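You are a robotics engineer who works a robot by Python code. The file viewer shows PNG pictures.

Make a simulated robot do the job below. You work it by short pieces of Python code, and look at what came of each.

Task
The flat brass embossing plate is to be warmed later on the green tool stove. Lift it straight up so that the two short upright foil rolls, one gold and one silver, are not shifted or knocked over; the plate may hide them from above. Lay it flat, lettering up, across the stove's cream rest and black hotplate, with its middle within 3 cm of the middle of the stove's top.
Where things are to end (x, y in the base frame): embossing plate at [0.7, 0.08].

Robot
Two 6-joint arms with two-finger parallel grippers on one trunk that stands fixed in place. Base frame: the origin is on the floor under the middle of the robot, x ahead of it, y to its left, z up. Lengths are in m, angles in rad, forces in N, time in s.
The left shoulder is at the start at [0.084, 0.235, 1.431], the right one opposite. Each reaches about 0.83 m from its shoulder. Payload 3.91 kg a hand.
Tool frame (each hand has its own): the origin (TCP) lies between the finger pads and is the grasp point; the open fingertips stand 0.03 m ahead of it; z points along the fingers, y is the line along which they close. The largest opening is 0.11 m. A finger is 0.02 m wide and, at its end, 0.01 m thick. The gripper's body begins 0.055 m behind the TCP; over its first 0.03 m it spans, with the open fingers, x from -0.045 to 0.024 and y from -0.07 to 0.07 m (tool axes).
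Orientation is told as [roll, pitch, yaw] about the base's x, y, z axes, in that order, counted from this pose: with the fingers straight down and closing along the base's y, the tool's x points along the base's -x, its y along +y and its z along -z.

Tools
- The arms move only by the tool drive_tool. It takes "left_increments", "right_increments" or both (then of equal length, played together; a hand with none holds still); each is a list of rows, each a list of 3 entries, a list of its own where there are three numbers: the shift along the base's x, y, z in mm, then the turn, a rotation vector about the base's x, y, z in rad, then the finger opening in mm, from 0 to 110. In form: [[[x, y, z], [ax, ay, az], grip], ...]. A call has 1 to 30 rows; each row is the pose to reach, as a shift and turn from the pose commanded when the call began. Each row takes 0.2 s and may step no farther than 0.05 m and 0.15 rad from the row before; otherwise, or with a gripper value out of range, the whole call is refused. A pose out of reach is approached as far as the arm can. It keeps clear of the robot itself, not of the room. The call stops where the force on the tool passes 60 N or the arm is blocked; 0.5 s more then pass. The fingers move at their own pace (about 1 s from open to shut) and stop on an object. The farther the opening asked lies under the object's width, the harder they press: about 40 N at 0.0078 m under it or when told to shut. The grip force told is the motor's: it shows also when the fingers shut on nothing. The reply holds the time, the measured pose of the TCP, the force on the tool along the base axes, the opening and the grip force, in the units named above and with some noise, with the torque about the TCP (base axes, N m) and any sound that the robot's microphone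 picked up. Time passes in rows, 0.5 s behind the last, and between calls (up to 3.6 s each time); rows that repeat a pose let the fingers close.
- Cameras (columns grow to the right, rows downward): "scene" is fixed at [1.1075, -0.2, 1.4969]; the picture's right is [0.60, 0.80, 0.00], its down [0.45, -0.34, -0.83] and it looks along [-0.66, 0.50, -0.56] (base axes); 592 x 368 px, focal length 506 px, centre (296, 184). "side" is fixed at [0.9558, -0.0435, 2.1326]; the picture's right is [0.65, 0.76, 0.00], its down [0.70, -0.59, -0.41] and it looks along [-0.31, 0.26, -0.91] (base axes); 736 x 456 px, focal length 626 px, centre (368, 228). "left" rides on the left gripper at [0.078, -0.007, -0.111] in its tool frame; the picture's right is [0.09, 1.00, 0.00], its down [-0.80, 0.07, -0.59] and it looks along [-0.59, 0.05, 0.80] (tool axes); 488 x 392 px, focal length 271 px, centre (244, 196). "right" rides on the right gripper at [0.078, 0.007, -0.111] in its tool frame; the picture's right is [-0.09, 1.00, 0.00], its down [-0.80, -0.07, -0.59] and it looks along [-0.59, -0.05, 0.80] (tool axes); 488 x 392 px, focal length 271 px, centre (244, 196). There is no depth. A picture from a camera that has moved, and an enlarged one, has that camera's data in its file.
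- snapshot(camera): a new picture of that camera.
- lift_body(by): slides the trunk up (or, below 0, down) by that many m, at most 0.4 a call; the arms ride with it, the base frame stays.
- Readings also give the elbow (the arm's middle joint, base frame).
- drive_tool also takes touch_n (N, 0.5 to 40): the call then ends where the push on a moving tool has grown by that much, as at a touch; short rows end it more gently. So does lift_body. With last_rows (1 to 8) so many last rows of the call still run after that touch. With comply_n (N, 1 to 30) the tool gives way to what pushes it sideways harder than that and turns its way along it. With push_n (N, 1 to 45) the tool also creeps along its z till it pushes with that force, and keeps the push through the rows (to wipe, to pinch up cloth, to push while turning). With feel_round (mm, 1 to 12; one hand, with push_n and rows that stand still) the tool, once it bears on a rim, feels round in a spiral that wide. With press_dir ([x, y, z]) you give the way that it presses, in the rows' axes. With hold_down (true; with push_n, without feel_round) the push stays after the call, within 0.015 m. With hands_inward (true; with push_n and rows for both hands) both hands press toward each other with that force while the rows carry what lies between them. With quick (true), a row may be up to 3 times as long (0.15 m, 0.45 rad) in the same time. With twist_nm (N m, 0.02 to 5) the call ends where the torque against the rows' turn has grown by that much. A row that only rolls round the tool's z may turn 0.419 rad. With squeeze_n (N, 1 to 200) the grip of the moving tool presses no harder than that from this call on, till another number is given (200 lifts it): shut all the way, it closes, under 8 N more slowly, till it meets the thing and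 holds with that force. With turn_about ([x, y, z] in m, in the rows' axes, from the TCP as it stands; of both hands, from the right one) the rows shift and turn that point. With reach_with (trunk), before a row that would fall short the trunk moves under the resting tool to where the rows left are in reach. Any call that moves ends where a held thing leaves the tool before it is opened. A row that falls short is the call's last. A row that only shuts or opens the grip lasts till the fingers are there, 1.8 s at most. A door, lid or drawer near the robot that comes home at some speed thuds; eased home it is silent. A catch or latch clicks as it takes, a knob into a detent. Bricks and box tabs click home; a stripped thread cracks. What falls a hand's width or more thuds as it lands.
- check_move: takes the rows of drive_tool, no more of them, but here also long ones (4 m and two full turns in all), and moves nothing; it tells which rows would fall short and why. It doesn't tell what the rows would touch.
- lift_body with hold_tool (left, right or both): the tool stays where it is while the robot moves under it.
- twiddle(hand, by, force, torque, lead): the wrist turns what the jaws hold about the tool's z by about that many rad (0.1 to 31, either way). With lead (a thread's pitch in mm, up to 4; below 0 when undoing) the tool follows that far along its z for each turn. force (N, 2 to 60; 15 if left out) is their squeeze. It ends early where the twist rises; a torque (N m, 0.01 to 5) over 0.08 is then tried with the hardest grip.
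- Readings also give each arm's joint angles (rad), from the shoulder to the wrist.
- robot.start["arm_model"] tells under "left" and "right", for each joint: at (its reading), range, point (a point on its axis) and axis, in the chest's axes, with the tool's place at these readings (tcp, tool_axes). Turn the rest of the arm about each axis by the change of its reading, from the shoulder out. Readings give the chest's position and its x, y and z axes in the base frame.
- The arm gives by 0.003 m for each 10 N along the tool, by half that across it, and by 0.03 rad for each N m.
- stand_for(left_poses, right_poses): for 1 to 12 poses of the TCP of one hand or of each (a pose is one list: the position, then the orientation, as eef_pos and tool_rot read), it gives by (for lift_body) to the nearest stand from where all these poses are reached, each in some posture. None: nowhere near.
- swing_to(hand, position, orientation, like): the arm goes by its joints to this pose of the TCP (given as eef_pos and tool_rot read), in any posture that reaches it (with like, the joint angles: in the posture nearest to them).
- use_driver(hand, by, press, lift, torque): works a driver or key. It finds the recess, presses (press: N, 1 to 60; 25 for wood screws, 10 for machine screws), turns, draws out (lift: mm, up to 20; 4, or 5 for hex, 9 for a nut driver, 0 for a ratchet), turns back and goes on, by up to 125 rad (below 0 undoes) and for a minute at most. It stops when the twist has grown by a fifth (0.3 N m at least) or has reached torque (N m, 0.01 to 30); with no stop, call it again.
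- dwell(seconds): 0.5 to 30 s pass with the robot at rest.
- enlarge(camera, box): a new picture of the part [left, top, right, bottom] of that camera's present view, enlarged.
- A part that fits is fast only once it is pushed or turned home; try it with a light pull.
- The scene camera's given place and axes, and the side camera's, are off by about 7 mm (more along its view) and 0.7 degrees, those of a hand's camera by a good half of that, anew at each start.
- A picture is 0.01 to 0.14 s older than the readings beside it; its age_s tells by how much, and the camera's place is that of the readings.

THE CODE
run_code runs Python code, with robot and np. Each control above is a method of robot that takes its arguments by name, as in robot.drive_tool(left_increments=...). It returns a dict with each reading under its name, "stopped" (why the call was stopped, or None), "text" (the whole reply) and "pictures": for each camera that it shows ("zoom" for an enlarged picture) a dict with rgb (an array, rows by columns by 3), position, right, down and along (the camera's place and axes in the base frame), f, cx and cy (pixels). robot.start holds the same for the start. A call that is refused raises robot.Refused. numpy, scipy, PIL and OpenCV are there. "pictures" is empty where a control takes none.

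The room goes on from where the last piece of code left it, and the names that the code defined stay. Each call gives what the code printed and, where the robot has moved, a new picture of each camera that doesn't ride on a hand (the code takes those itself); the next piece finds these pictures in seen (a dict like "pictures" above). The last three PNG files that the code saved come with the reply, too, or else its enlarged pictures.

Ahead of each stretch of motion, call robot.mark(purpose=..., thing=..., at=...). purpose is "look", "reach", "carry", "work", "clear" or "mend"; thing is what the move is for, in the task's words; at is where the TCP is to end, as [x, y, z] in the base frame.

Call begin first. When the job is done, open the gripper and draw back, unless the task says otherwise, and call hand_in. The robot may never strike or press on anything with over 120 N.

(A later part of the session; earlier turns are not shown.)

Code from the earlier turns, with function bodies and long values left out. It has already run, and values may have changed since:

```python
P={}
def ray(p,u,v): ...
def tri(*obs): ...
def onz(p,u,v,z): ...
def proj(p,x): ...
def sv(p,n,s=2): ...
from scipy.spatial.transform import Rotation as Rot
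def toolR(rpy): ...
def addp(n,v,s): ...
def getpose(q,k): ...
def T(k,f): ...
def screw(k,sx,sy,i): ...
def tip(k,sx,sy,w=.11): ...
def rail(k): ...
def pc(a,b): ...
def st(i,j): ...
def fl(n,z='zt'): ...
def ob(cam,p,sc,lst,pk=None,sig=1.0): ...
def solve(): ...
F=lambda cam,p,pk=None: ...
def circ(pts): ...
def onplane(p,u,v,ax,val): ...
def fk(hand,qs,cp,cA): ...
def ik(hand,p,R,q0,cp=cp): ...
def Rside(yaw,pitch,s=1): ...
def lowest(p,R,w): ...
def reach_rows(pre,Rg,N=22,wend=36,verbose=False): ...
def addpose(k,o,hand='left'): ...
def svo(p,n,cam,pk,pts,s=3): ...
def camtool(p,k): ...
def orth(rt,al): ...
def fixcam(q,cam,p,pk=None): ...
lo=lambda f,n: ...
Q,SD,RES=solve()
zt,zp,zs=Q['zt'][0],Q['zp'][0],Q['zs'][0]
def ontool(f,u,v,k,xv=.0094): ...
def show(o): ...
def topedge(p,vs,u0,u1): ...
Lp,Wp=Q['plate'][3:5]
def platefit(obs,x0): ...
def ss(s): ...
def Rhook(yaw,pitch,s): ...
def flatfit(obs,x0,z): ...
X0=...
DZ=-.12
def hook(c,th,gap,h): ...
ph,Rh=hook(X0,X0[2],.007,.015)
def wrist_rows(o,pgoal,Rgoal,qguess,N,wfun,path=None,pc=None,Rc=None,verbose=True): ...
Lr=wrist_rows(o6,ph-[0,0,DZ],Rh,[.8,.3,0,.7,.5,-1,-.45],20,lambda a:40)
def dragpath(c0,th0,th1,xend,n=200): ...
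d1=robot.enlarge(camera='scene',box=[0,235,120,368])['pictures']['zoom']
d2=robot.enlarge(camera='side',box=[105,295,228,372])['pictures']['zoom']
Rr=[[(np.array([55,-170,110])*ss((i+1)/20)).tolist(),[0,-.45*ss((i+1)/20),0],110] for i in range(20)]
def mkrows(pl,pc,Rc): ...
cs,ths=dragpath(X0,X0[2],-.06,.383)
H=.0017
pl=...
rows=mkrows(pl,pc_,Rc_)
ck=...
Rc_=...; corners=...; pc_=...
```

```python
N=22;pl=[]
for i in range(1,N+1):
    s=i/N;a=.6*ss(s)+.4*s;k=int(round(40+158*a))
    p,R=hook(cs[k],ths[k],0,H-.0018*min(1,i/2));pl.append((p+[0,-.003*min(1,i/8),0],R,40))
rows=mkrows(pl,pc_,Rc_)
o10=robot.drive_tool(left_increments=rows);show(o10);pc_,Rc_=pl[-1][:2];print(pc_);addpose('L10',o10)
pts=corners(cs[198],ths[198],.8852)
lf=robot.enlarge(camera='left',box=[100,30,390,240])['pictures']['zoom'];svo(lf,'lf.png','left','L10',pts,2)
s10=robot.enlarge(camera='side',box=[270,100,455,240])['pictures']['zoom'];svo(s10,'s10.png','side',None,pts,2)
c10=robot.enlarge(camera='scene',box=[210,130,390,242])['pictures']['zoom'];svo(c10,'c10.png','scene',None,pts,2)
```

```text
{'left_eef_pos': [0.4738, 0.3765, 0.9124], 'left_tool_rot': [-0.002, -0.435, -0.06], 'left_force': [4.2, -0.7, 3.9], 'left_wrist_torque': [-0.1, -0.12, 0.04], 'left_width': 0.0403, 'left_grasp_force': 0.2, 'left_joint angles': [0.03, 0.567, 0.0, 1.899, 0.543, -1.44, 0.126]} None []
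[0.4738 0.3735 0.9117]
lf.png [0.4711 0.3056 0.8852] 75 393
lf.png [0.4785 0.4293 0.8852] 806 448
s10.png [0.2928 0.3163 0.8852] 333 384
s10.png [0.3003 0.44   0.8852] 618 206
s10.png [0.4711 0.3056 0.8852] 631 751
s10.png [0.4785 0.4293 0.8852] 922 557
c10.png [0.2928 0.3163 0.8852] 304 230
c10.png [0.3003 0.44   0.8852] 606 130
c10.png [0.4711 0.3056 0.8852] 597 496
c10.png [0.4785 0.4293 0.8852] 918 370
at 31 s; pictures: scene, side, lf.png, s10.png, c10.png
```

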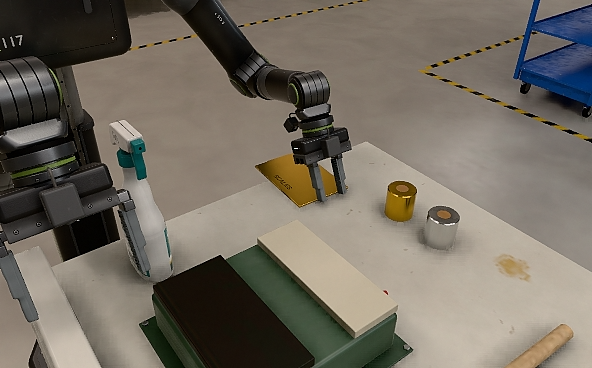

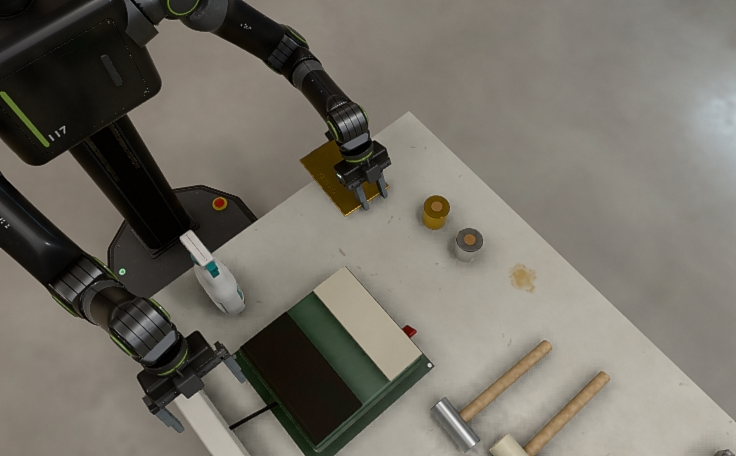

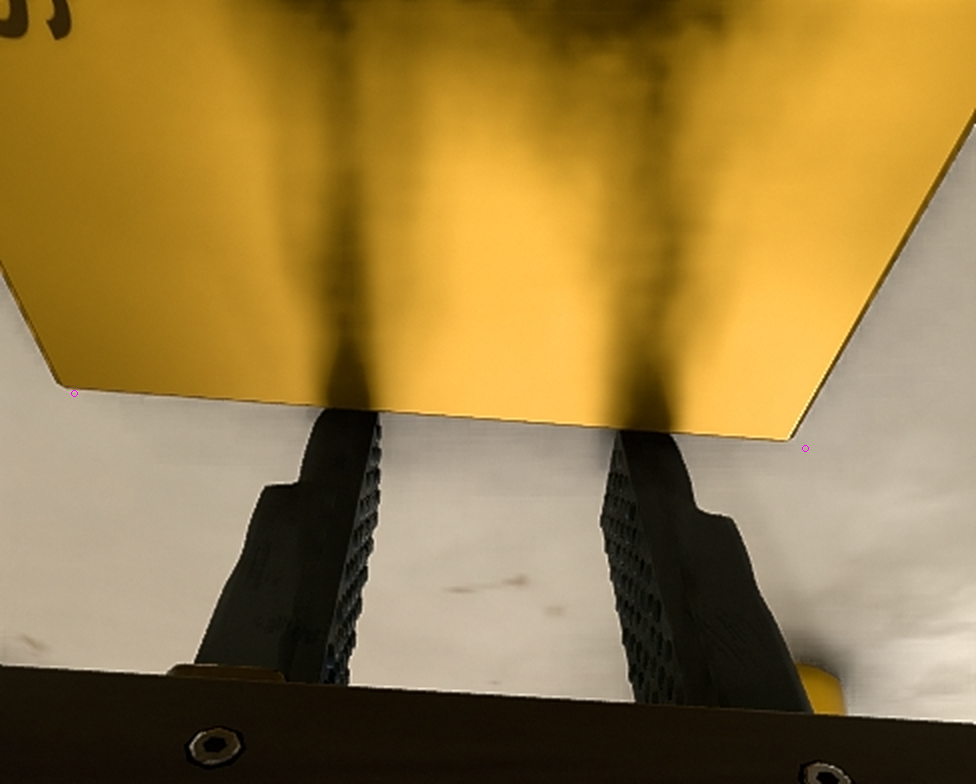

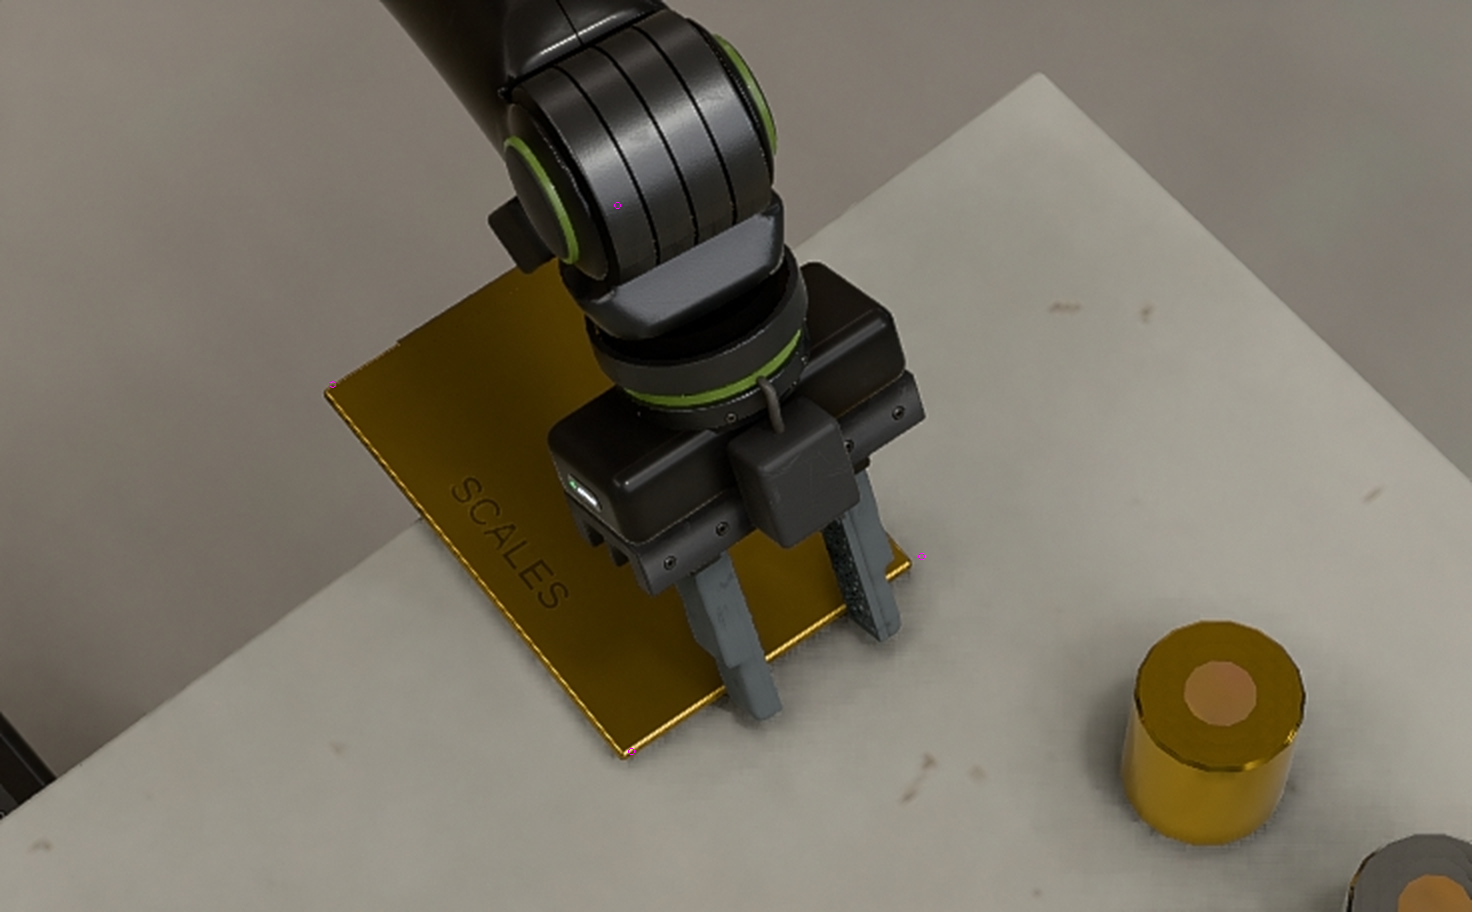

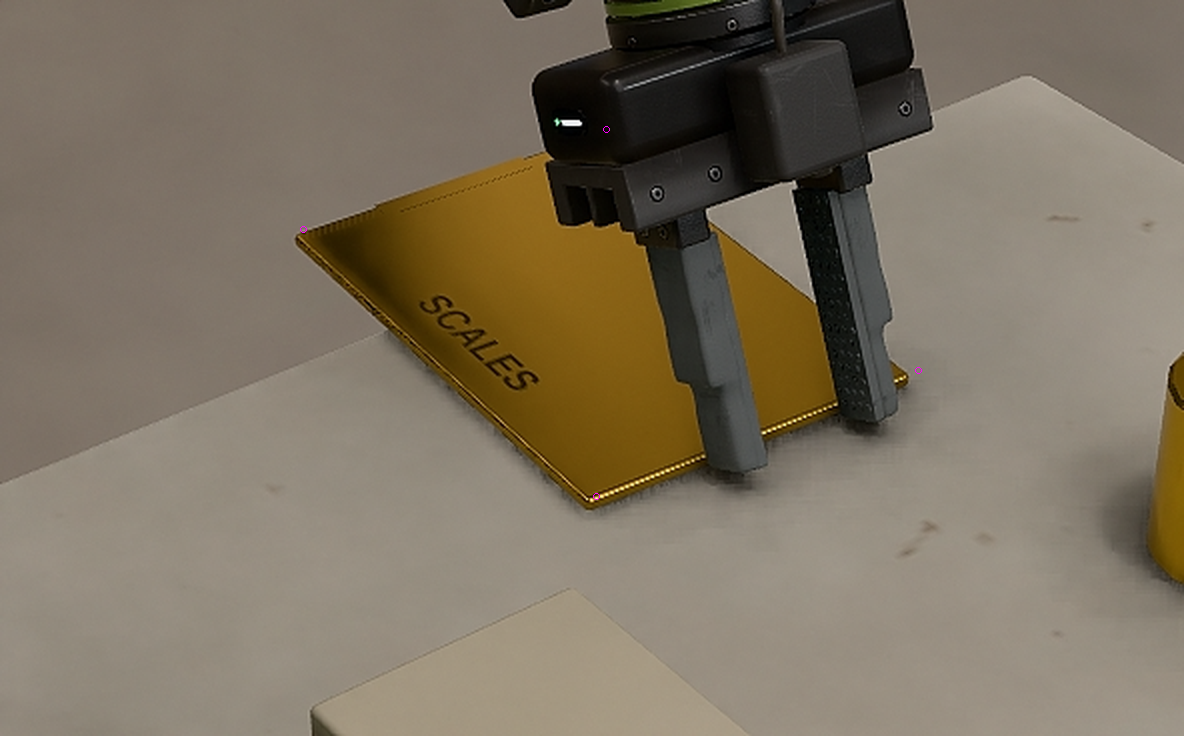

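```python
gs=F('side',s10);gc=F('scene',c10);gl=F('left',lf,'L10')
X1,e=flatfit([(gs,2,-1,-1,324,391),(gs,2,1,-1,624,756),(gs,2,1,1,914,561),(gc,2,-1,-1,294,235),(gc,2,1,-1,590,500),(gc,2,1,1,910,375),(gl,2,1,-1,61,387),(gl,2,1,1,792,441)],[.385,.37,-.06],.8850);print(X1,e)
print('table edge',[onz(gs,u/2,v/2,zt)[:2] for u,v in [(418,520),(800,243),(55,780)]],[onz(gc,u/2,v/2,zt)[:2] for u,v in [(386,331),(935,110)]])
D2=.046;REL=-.23
Rg2=Rside(X1[2]+REL,0,1);ez2=Rg2[:,2]
grasp2=np.array([X1[0],X1[1],.8832])+ez2*(-Lp/2/np.cos(REL)+D2-.03);pre2=grasp2-ez2*(D2+.022)
print(grasp2,pre2,'tip corner x',(grasp2+Rg2@[.01,0,.03])[0])
OFF=np.array([0,-.003,0])
Pb=[pc_,pc_+[.025,0,.10],pre2+OFF+[-.045,.015,.17],pre2+OFF]
bez=lambda a:(1-a)**3*Pb[0]+3*a*(1-a)**2*Pb[1]+3*a*a*(1-a)*Pb[2]+a**3*Pb[3]
Lr=wrist_rows(o10,pre2+OFF,Rg2,[-.6,.5,0,1.4,-.2,.9,-1],24,lambda a:40,path=bez,pc=pc_,Rc=Rc_)
def clearance(p,R,w):
    pts=[[x,y,z] for x in(-.024,.024) for y in(-.056,0,.056) for z in(-.055,-.105)]+[[x,y,z] for x in(-.01,.01) for y in(-w/2-.015,-w/2,w/2,w/2+.015) for z in(.03,0,-.06)]+[[.1,y,z] for y in(-.03,.02) for z in (-.09,-.14)]
    W=p+np.array(pts)@R.T;return np.hypot(np.maximum(0,.292-W[:,0]),np.maximum(0,W[:,2]-.885)).min()
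print([round(clearance(pc_+np.array(r_[0])/1000,Rot.from_rotvec(r_[1]).as_matrix()@Rc_,.04),3) for r_ in Lr])
print(robot.check_move(left_increments=Lr+mkrows([(grasp2+OFF,Rg2,20),(grasp2+OFF+[0,0,.02],Rg2,0)],pc_,Rc_))['text'])
```

```text
[ 0.385   0.3696 -0.0537] 1.6904394742385875
table edge [array([0.3526, 0.3069]), array([0.3523, 0.4816]), array([0.3519, 0.1517])] [array([0.3539, 0.3083]), array([0.3532, 0.5502])]
[0.3123 0.3908 0.8832] [0.247  0.4098 0.8832] tip corner x 0.34390661352357077
goal [-0.72  0.56  0.    1.55 -0.07  0.85 -1.05] 9.209862868756715e-13
1 [0.475 0.374 0.918] [ 0.01  0.57  0.    1.93  0.53 -1.39  0.1 ] 0.006 0.062 [0.885 0.501] [0.1  0.42 1.02]
2 [0.475 0.374 0.925] [-0.02  0.58  0.    1.96  0.52 -1.34  0.07] 0.007 0.078 [0.892 0.504] [0.09 0.43 1.02]
3 [0.474 0.374 0.933] [-0.05  0.6   0.    1.99  0.5  -1.27  0.04] 0.009 0.092 [0.899 0.506] [0.08 0.43 1.02]
4 [0.471 0.375 0.943] [-0.09  0.61  0.    2.03  0.48 -1.19 -0.  ] 0.01 0.102 [0.907 0.506] [0.07 0.44 1.02]
5 [0.465 0.376 0.952] [-0.14  0.63  0.    2.07  0.45 -1.1  -0.05] 0.011 0.111 [0.915 0.503] [0.05 0.44 1.03]
6 [0.457 0.378 0.962] [-0.2   0.66  0.    2.11  0.42 -1.   -0.1 ] 0.013 0.119 [0.923 0.496] [0.03 0.45 1.04]
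7 [0.445 0.38  0.972] [-0.26  0.7   0.    2.15  0.4  -0.89 -0.16] 0.015 0.126 [0.931 0.487] [0.01 0.46 1.05]
8 [0.431 0.383 0.98 ] [-0.34  0.74  0.    2.18  0.37 -0.78 -0.21] 0.017 0.134 [0.937 0.474] [-0.01  0.47  1.06]
9 [0.414 0.386 0.987] [-0.42  0.81  0.    2.21  0.34 -0.66 -0.27] 0.019 0.145 [0.943 0.458] [-0.03  0.48  1.09]
10 [0.395 0.389 0.993] [-0.5   0.89  0.    2.23  0.3  -0.54 -0.34] 0.02 0.16 [0.946 0.44 ] [-0.05  0.5   1.11]
11 [0.374 0.392 0.997] [-0.6   0.99  0.    2.24  0.27 -0.42 -0.4 ] 0.021 0.181 [0.949 0.42 ] [-0.06  0.52  1.15]
12 [0.353 0.396 0.999] [-0.69  1.12  0.    2.24  0.24 -0.3  -0.46] 0.022 0.205 [0.949 0.4  ] [-0.06  0.54  1.2 ]
13 [0.332 0.399 0.998] [-0.79  1.28  0.    2.22  0.2  -0.17 -0.53] 0.021 0.229 [0.948 0.381] [-0.05  0.56  1.25]
14 [0.312 0.402 0.995] [-0.88  1.43  0.    2.19  0.17 -0.05 -0.59] 0.021 0.229 [0.945 0.36 ] [-0.02  0.57  1.3 ]
15 [0.294 0.405 0.989] [-0.95  1.5   0.    2.16  0.14  0.07 -0.65] 0.019 0.146 [0.94 0.34] [-0.01  0.57  1.32]
16 [0.278 0.407 0.981] [-0.97  1.39  0.    2.11  0.11  0.19 -0.71] 0.018 0.088 [0.931 0.324] [-0.04  0.56  1.3 ]
17 [0.265 0.408 0.971] [-0.96  1.2   0.    2.05  0.08  0.3  -0.77] 0.017 0.153 [0.922 0.31 ] [-0.09  0.54  1.26]
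18 [0.255 0.409 0.959] [-0.94  1.03  0.    1.98  0.05  0.41 -0.82] 0.016 0.144 [0.911 0.298] [-0.12  0.51  1.22]
19 [0.248 0.41  0.946] [-0.91  0.89  0.    1.9   0.02  0.5  -0.87] 0.015 0.118 [0.9   0.289] [-0.14  0.48  1.18]
20 [0.244 0.41  0.932] [-0.87  0.78  0.    1.83 -0.    0.6  -0.92] 0.014 0.093 [0.885 0.282] [-0.15  0.45  1.16]
21 [0.242 0.409 0.918] [-0.83  0.69  0.    1.75 -0.02  0.68 -0.96] 0.014 0.074 [0.868 0.279] [-0.15  0.43  1.13]
22 [0.243 0.408 0.905] [-0.79  0.63  0.    1.67 -0.04  0.75 -1.  ] 0.013 0.058 [0.852 0.277] [-0.15  0.42  1.11]
23 [0.245 0.408 0.893] [-0.75  0.59  0.    1.61 -0.06  0.8  -1.03] 0.012 0.045 [0.838 0.278] [-0.14  0.41  1.1 ]
24 [0.247 0.407 0.883] [-0.72  0.56  0.    1.55 -0.07  0.85 -1.05] 0.01 0.033 [0.827 0.279] [-0.14  0.4   1.08]
[np.float64(0.001), np.float64(0.007), np.float64(0.015), np.float64(0.023), np.float64(0.031), np.float64(0.04), np.float64(0.047), np.float64(0.054), np.float64(0.06), np.float64(0.064), np.float64(0.067), np.float64(0.067), np.float64(0.066), np.float64(0.063), np.float64(0.058), np.float64(0.05), np.float64(0.044), np.float64(0.037), np.float64(0.03), np.float64(0.025), np.float64(0.023), np.float64(0.019), np.float64(0.016), np.float64(0.013)]
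every row is in reach
at 31 s; pictures: scene, side
```

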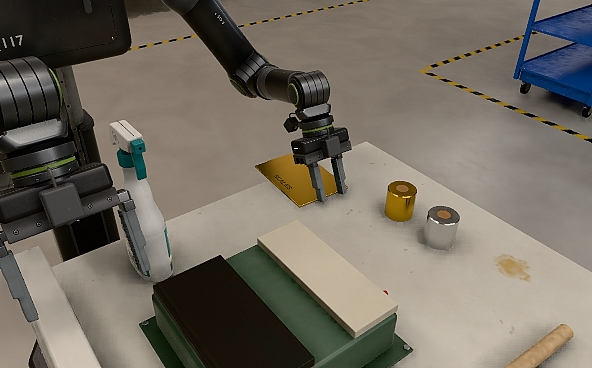

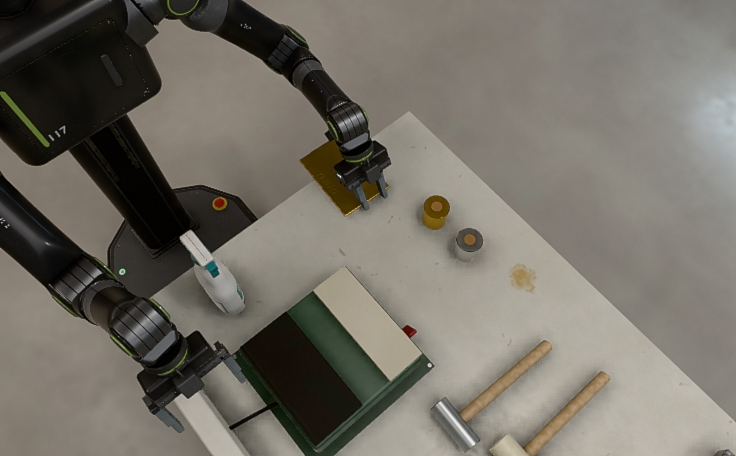

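```python
robot.mark(purpose='mend',thing='brass embossing plate',at=grasp2.tolist())
o11=robot.lift_body(by=.11);show(o11);pc_=pc_+[0,0,.11];print(pc_)
pre2=grasp2-ez2*(D2+.026)
Pb=[pc_,pc_+[-.09,.01,-.01],pre2+OFF+[-.03,.012,.14],pre2+OFF]
Lr=wrist_rows(o11,pre2+OFF,Rg2,[-.5,.45,0,1.,-.2,1.1,-1],23,lambda a:40,path=bez,pc=pc_,Rc=Rc_)
print([round(float(clearance(pc_+np.array(r_[0])/1000,Rot.from_rotvec(r_[1]).as_matrix()@Rc_,.04)),3) for r_ in Lr])
Rs=Rside(REL,0,1)
ext=[(grasp2+OFF,Rg2,20),(grasp2+OFF+[0,0,.06],Rg2,0),(np.array([.36,.33,1.005]),Rg2,0),(np.array([.5,.2,1.005]),Rs,0),(np.array([.577,.1,.995]),Rs,0),(np.array([.577,.1,.971]),Rs,0)]
print(robot.check_move(left_increments=Lr+mkrows(ext,pc_,Rc_))['text'])
s11=robot.enlarge(camera='side',box=[270,100,455,240])['pictures']['zoom'];svo(s11,'s11.png','side',None,corners(X1,X1[2],.885),2)
```

```text
{'left_eef_pos': [0.4743, 0.3762, 1.0204], 'left_tool_rot': [0.0, -0.428, -0.062], 'left_force': [0.1, 0.1, -0.3], 'left_wrist_torque': [0.0, 0.03, 0.0], 'left_width': 0.0401, 'left_grasp_force': 0.1, 'left_joint angles': [0.03, 0.562, 0.0, 1.895, 0.539, -1.443, 0.119]} None []
[0.4738 0.3735 1.0217]
goal [-0.46  0.41  0.    0.97 -0.2   1.18 -1.09] 8.179891897431525e-12
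1 [0.468 0.374 1.021] [-0.01  0.57  0.    1.92  0.52 -1.39  0.09] 0.006 0.054 [0.989 0.494] [0.1  0.42 1.13]
2 [0.46  0.375 1.02 ] [-0.06  0.57  0.    1.96  0.5  -1.32  0.06] 0.008 0.068 [0.987 0.489] [0.08 0.42 1.13]
3 [0.451 0.376 1.02 ] [-0.12  0.57  0.    1.99  0.48 -1.23  0.02] 0.01 0.079 [0.986 0.481] [0.06 0.42 1.13]
4 [0.439 0.378 1.019] [-0.18  0.58  0.    2.02  0.45 -1.13 -0.02] 0.012 0.087 [0.983 0.472] [0.04 0.42 1.13]
5 [0.426 0.38  1.018] [-0.26  0.58  0.    2.05  0.42 -1.02 -0.07] 0.014 0.093 [0.981 0.461] [0.01 0.43 1.14]
6 [0.41  0.382 1.017] [-0.33  0.59  0.    2.07  0.39 -0.9  -0.13] 0.015 0.097 [0.979 0.448] [-0.01  0.42  1.14]
7 [0.394 0.385 1.015] [-0.41  0.59  0.    2.08  0.35 -0.78 -0.19] 0.017 0.101 [0.976 0.433] [-0.04  0.42  1.15]
8 [0.376 0.388 1.014] [-0.48  0.59  0.    2.08  0.31 -0.64 -0.25] 0.018 0.103 [0.972 0.417] [-0.06  0.42  1.16]
9 [0.358 0.391 1.011] [-0.56  0.59  0.    2.07  0.27 -0.5  -0.32] 0.019 0.105 [0.969 0.4  ] [-0.09  0.42  1.17]
10 [0.34  0.394 1.008] [-0.62  0.58  0.    2.05  0.23 -0.35 -0.38] 0.019 0.106 [0.964 0.382] [-0.11  0.41  1.18]
11 [0.322 0.397 1.004] [-0.68  0.57  0.    2.01  0.19 -0.21 -0.45] 0.019 0.108 [0.959 0.365] [-0.12  0.41  1.19]
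12 [0.305 0.4   0.998] [-0.72  0.55  0.    1.96  0.15 -0.06 -0.52] 0.018 0.109 [0.953 0.347] [-0.14  0.4   1.19]
13 [0.29  0.403 0.992] [-0.75  0.54  0.    1.9   0.1   0.09 -0.59] 0.017 0.109 [0.946 0.331] [-0.15  0.39  1.2 ]
14 [0.276 0.406 0.984] [-0.76  0.52  0.    1.82  0.06  0.23 -0.65] 0.016 0.109 [0.938 0.316] [-0.15  0.39  1.2 ]
15 [0.264 0.407 0.974] [-0.76  0.51  0.    1.74  0.02  0.37 -0.72] 0.015 0.108 [0.928 0.303] [-0.15  0.38  1.2 ]
16 [0.255 0.409 0.964] [-0.74  0.49  0.    1.65 -0.01  0.51 -0.78] 0.014 0.104 [0.915 0.293] [-0.15  0.38  1.19]
17 [0.248 0.41  0.952] [-0.72  0.48  0.    1.55 -0.05  0.64 -0.84] 0.014 0.098 [0.901 0.285] [-0.14  0.38  1.18]
18 [0.243 0.41  0.939] [-0.68  0.46  0.    1.44 -0.09  0.76 -0.89] 0.013 0.089 [0.886 0.279] [-0.13  0.37  1.17]
19 [0.24  0.41  0.927] [-0.64  0.45  0.    1.34 -0.12  0.87 -0.94] 0.013 0.079 [0.872 0.276] [-0.12  0.37  1.16]
20 [0.24  0.41  0.914] [-0.59  0.44  0.    1.23 -0.14  0.97 -0.99] 0.013 0.067 [0.859 0.274] [-0.1   0.37  1.15]
21 [0.24  0.409 0.902] [-0.54  0.43  0.    1.13 -0.17  1.05 -1.03] 0.012 0.054 [0.847 0.273] [-0.09  0.37  1.14]
22 [0.242 0.409 0.892] [-0.5   0.42  0.    1.04 -0.19  1.12 -1.06] 0.011 0.041 [0.836 0.274] [-0.08  0.37  1.14]
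23 [0.243 0.408 0.883] [-0.46  0.41  0.    0.97 -0.2   1.18 -1.09] 0.009 0.029 [0.827 0.275] [-0.06  0.37  1.13]
[0.104, 0.103, 0.101, 0.099, 0.097, 0.095, 0.092, 0.089, 0.086, 0.081, 0.077, 0.071, 0.064, 0.056, 0.048, 0.04, 0.033, 0.028, 0.024, 0.023, 0.021, 0.019, 0.017]
every row is in reach
s11.png [0.2925 0.3126 0.885 ] 324 390
s11.png [0.2991 0.4362 0.885 ] 608 210
s11.png [0.4708 0.303  0.885 ] 625 755
s11.png [0.4775 0.4267 0.885 ] 914 559
at 33 s; pictures: scene, side, s11.png
```

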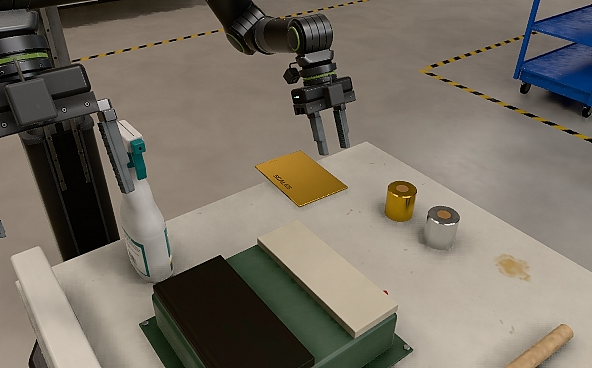

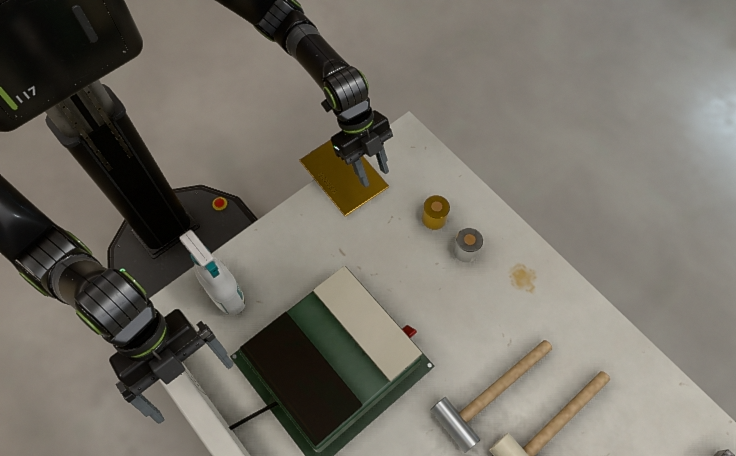

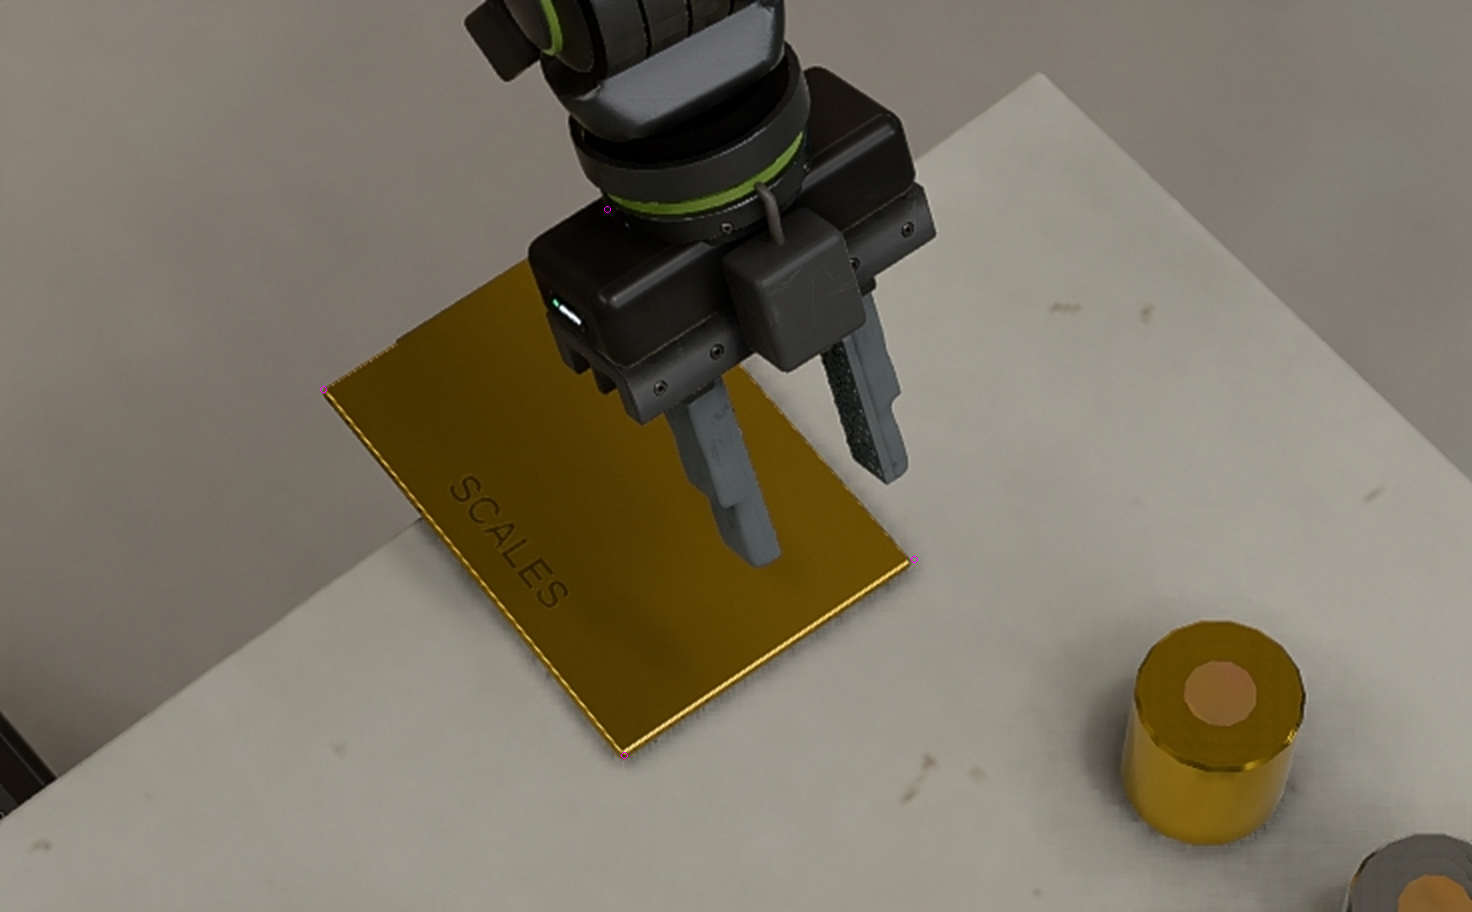

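```python
o12=robot.drive_tool(left_increments=Lr);show(o12);pc_,Rc_=pre2+OFF,Rg2;print(pre2);addpose('L12',o12)
lg=robot.enlarge(camera='left',box=[110,0,390,225])['pictures']['zoom']
pts=corners(X1,X1[2],.885)+corners(X1,X1[2],.8803)+[np.array([.352,y,.8804]) for y in (.33,.38,.43)]
svo(lg,'lg.png','left','L12',pts)
c12=robot.enlarge(camera='scene',box=[190,100,390,230])['pictures']['zoom'];sv(c12,'c12.png')
```

```text
{'left_eef_pos': [0.242, 0.4092, 0.8829], 'left_tool_rot': [1.573, 0.002, -1.858], 'left_force': [-0.1, -0.3, 0.6], 'left_wrist_torque': [-0.01, -0.01, -0.02], 'left_width': 0.0401, 'left_grasp_force': 0.2, 'left_joint angles': [-0.469, 0.415, 0.0, 0.974, -0.204, 1.183, -1.093]} None []
[0.2432 0.4109 0.8832]
lg.png [0.2925 0.3126 0.885 ] 687 1091
lg.png [0.2991 0.4362 0.885 ] 766 399
lg.png [0.4708 0.303  0.885 ] 704 538
lg.png [0.2925 0.3126 0.8803] 660 1090
lg.png [0.2991 0.4362 0.8803] 722 395
lg.png [0.4708 0.303  0.8803] 685 537
lg.png [0.352  0.33   0.8804] 678 780
lg.png [0.352  0.38   0.8804] 697 553
lg.png [0.352  0.43   0.8804] 724 231
at 38 s; pictures: scene, side, lg.png, c12.png
```

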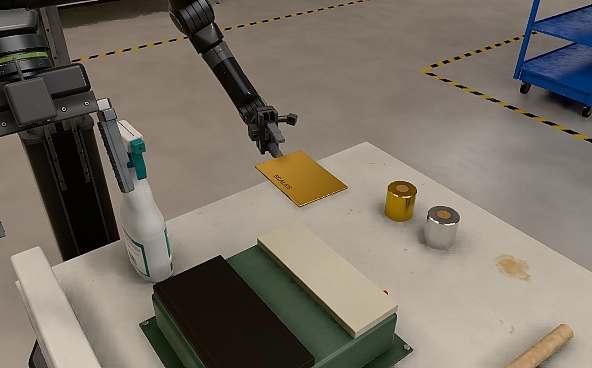

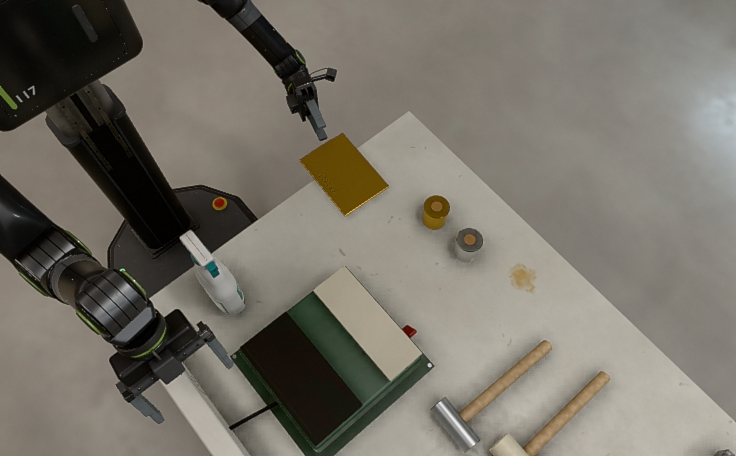

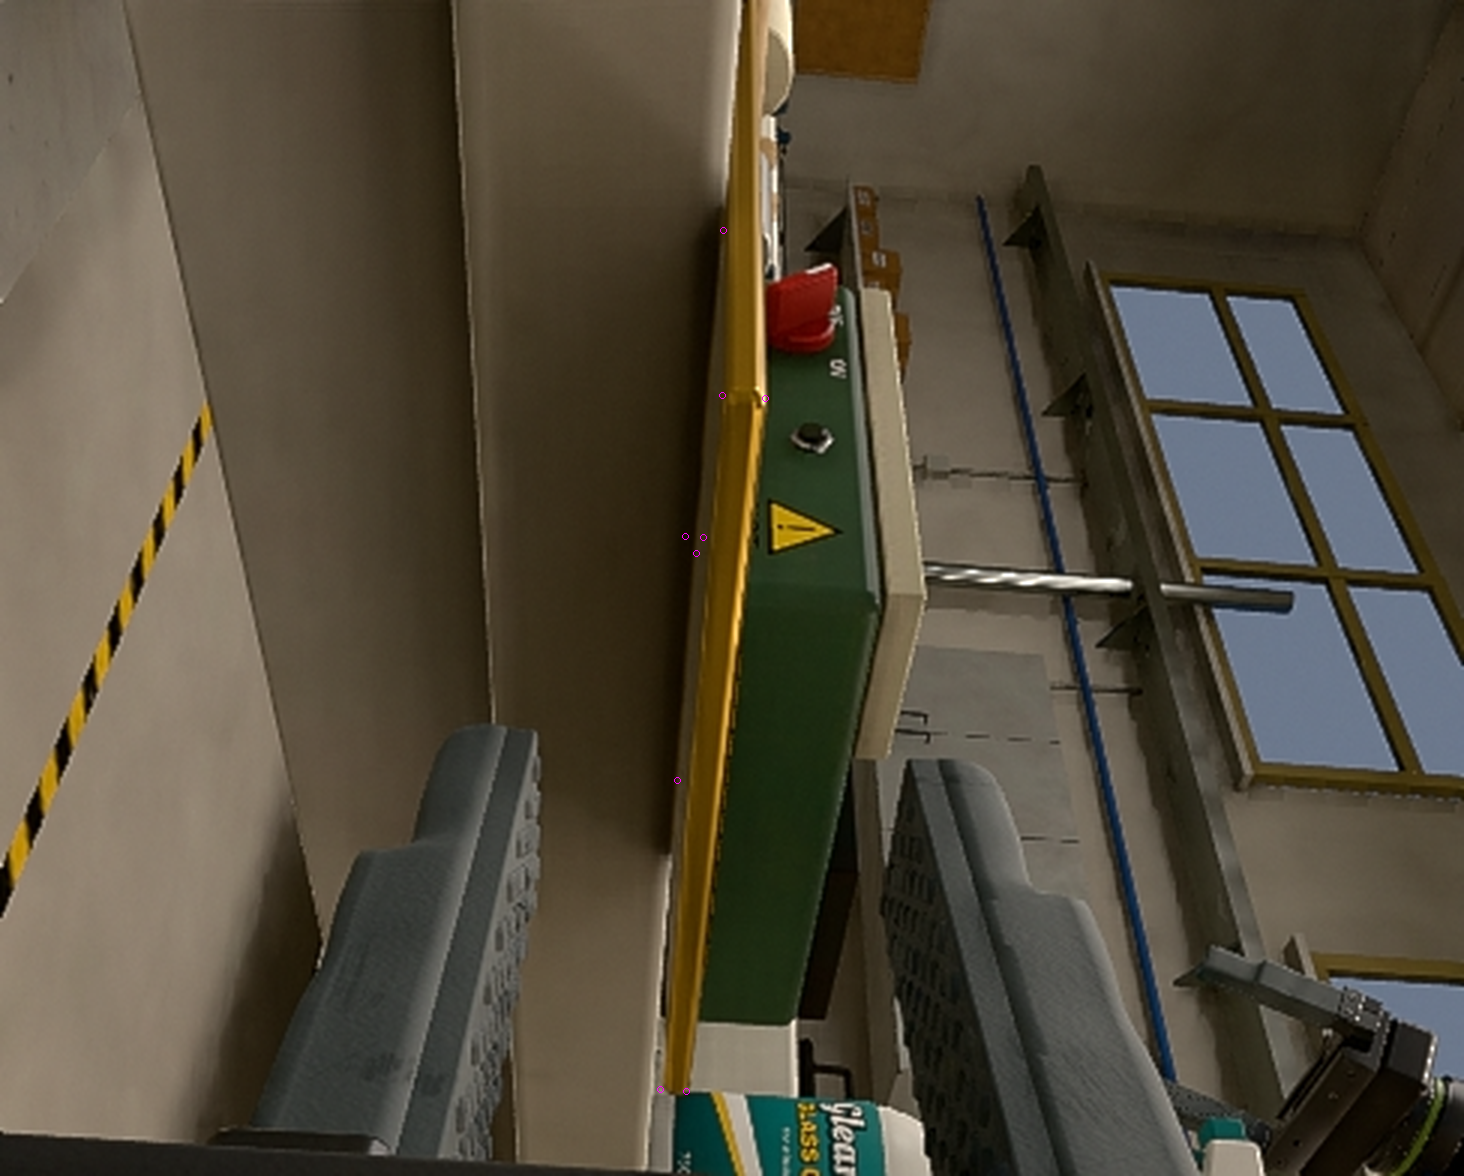

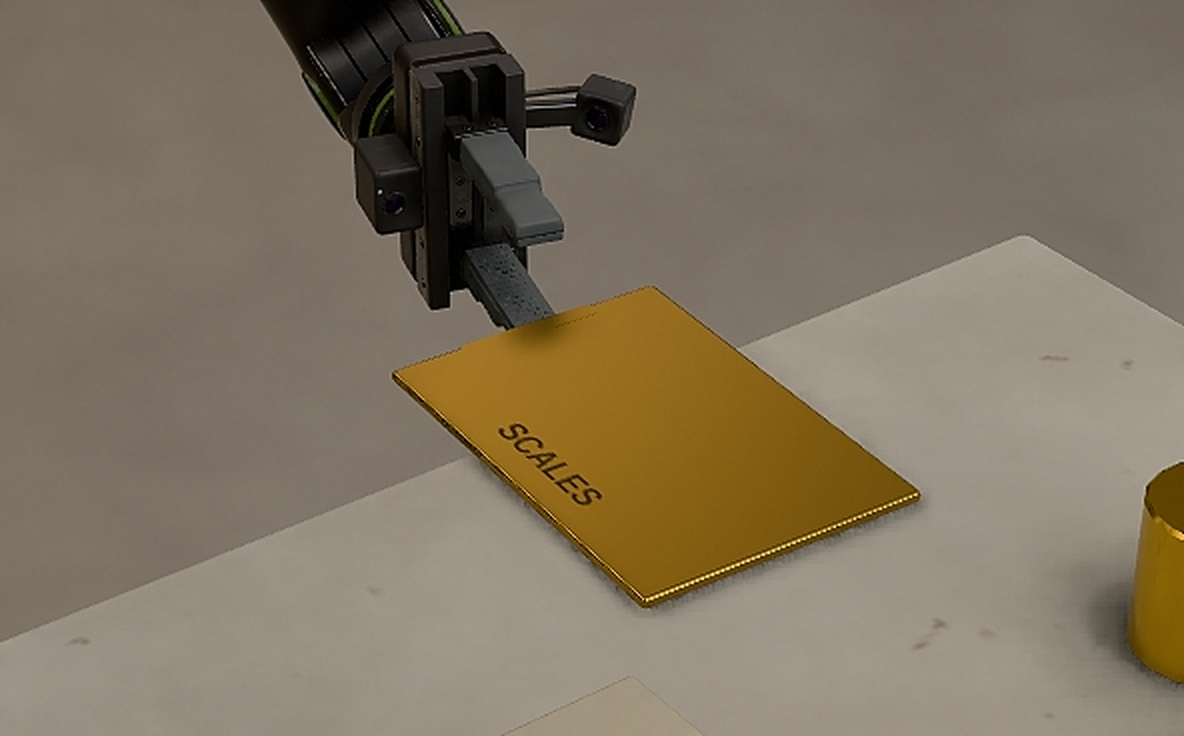

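```python
OFF=np.array([.0003,-.0015,0])
g=grasp2+OFF;N=8
pl=[(pc_+(g-pc_)*ss(i/N),Rg2,40 if i<3 else 18) for i in range(1,N+1)]+[(g,Rg2,9),(g,Rg2,0)]
o13=robot.drive_tool(left_increments=mkrows(pl,pc_,Rc_));show(o13);pc_=g.copy()
if o13['stopped'] is None and o13['left_grasp_force']>30 and .003<o13['left_width']<.007 and np.linalg.norm(o13['left_force'])<15:
    robot.mark(purpose='carry',thing='brass embossing plate',at=[.577,.105,.972])
    Rup=Rot.from_rotvec([0,-.02,0]).as_matrix()@Rg2
    pl=[(g+[0,0,.03*ss(i/6)],Rot.from_rotvec([0,-.02*ss(i/6),0]).as_matrix()@Rg2,0) for i in range(1,7)]
    o14=robot.drive_tool(left_increments=mkrows(pl,pc_,Rc_));show(o14);pc_,Rc_=pl[-1][:2];addpose('L14',o14)
    lh=robot.enlarge(camera='left',box=[110,0,390,225])['pictures']['zoom']
    pts=corners(X1,X1[2],o14['left_eef_pos'][2]+.0023)
    svo(lh,'lh.png','left','L14',pts)
    c14=robot.enlarge(camera='scene',box=[190,100,390,230])['pictures']['zoom'];svo(c14,'c14.png','scene',None,pts,2)
    s14=robot.enlarge(camera='side',box=[270,100,455,240])['pictures']['zoom'];svo(s14,'s14.png','side',None,pts,2)
```

```text
{'left_eef_pos': [0.3097, 0.393, 0.883], 'left_tool_rot': [1.571, 0.001, -1.854], 'left_force': [-1.4, -0.8, 1.0], 'left_mean force': [-0.21, -0.09, 0.15], 'left_wrist_torque': [0.0, 0.04, -0.1], 'left_width': 0.005, 'left_grasp_force': 40.0, 'left_joint angles': [-0.37, 0.386, 0.0, 1.016, -0.248, 1.044, -1.059]} None ['left_mean force: [-0.21, -0.09, 0.15]', 'right_mean force: [-0.29, -0.14, -0.1]']
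{'left_eef_pos': [0.3112, 0.3922, 0.9134], 'left_tool_rot': [1.59, 0.005, -1.852], 'left_force': [0.0, -1.1, -9.1], 'left_wrist_torque': [0.2, 0.7, 0.01], 'left_width': 0.005, 'left_grasp_force': 40.4, 'left_joint angles': [-0.438, 0.41, 0.0, 1.18, -0.223, 0.965, -1.045]} None []
lh.png [0.2991 0.4362 0.9157] 806 693
lh.png [0.4708 0.303  0.9157] 690 662
c14.png [0.2925 0.3126 0.9157] 389 304
c14.png [0.2991 0.4362 0.9157] 653 219
c14.png [0.4708 0.303  0.9157] 647 529
c14.png [0.4775 0.4267 0.9157] 928 421
s14.png [0.2925 0.3126 0.9157] 315 344
s14.png [0.2991 0.4362 0.9157] 605 161
s14.png [0.4708 0.303  0.9157] 622 715
s14.png [0.4775 0.4267 0.9157] 917 516
at 43 s; pictures: scene, side, lh.png, c14.png, s14.png
```

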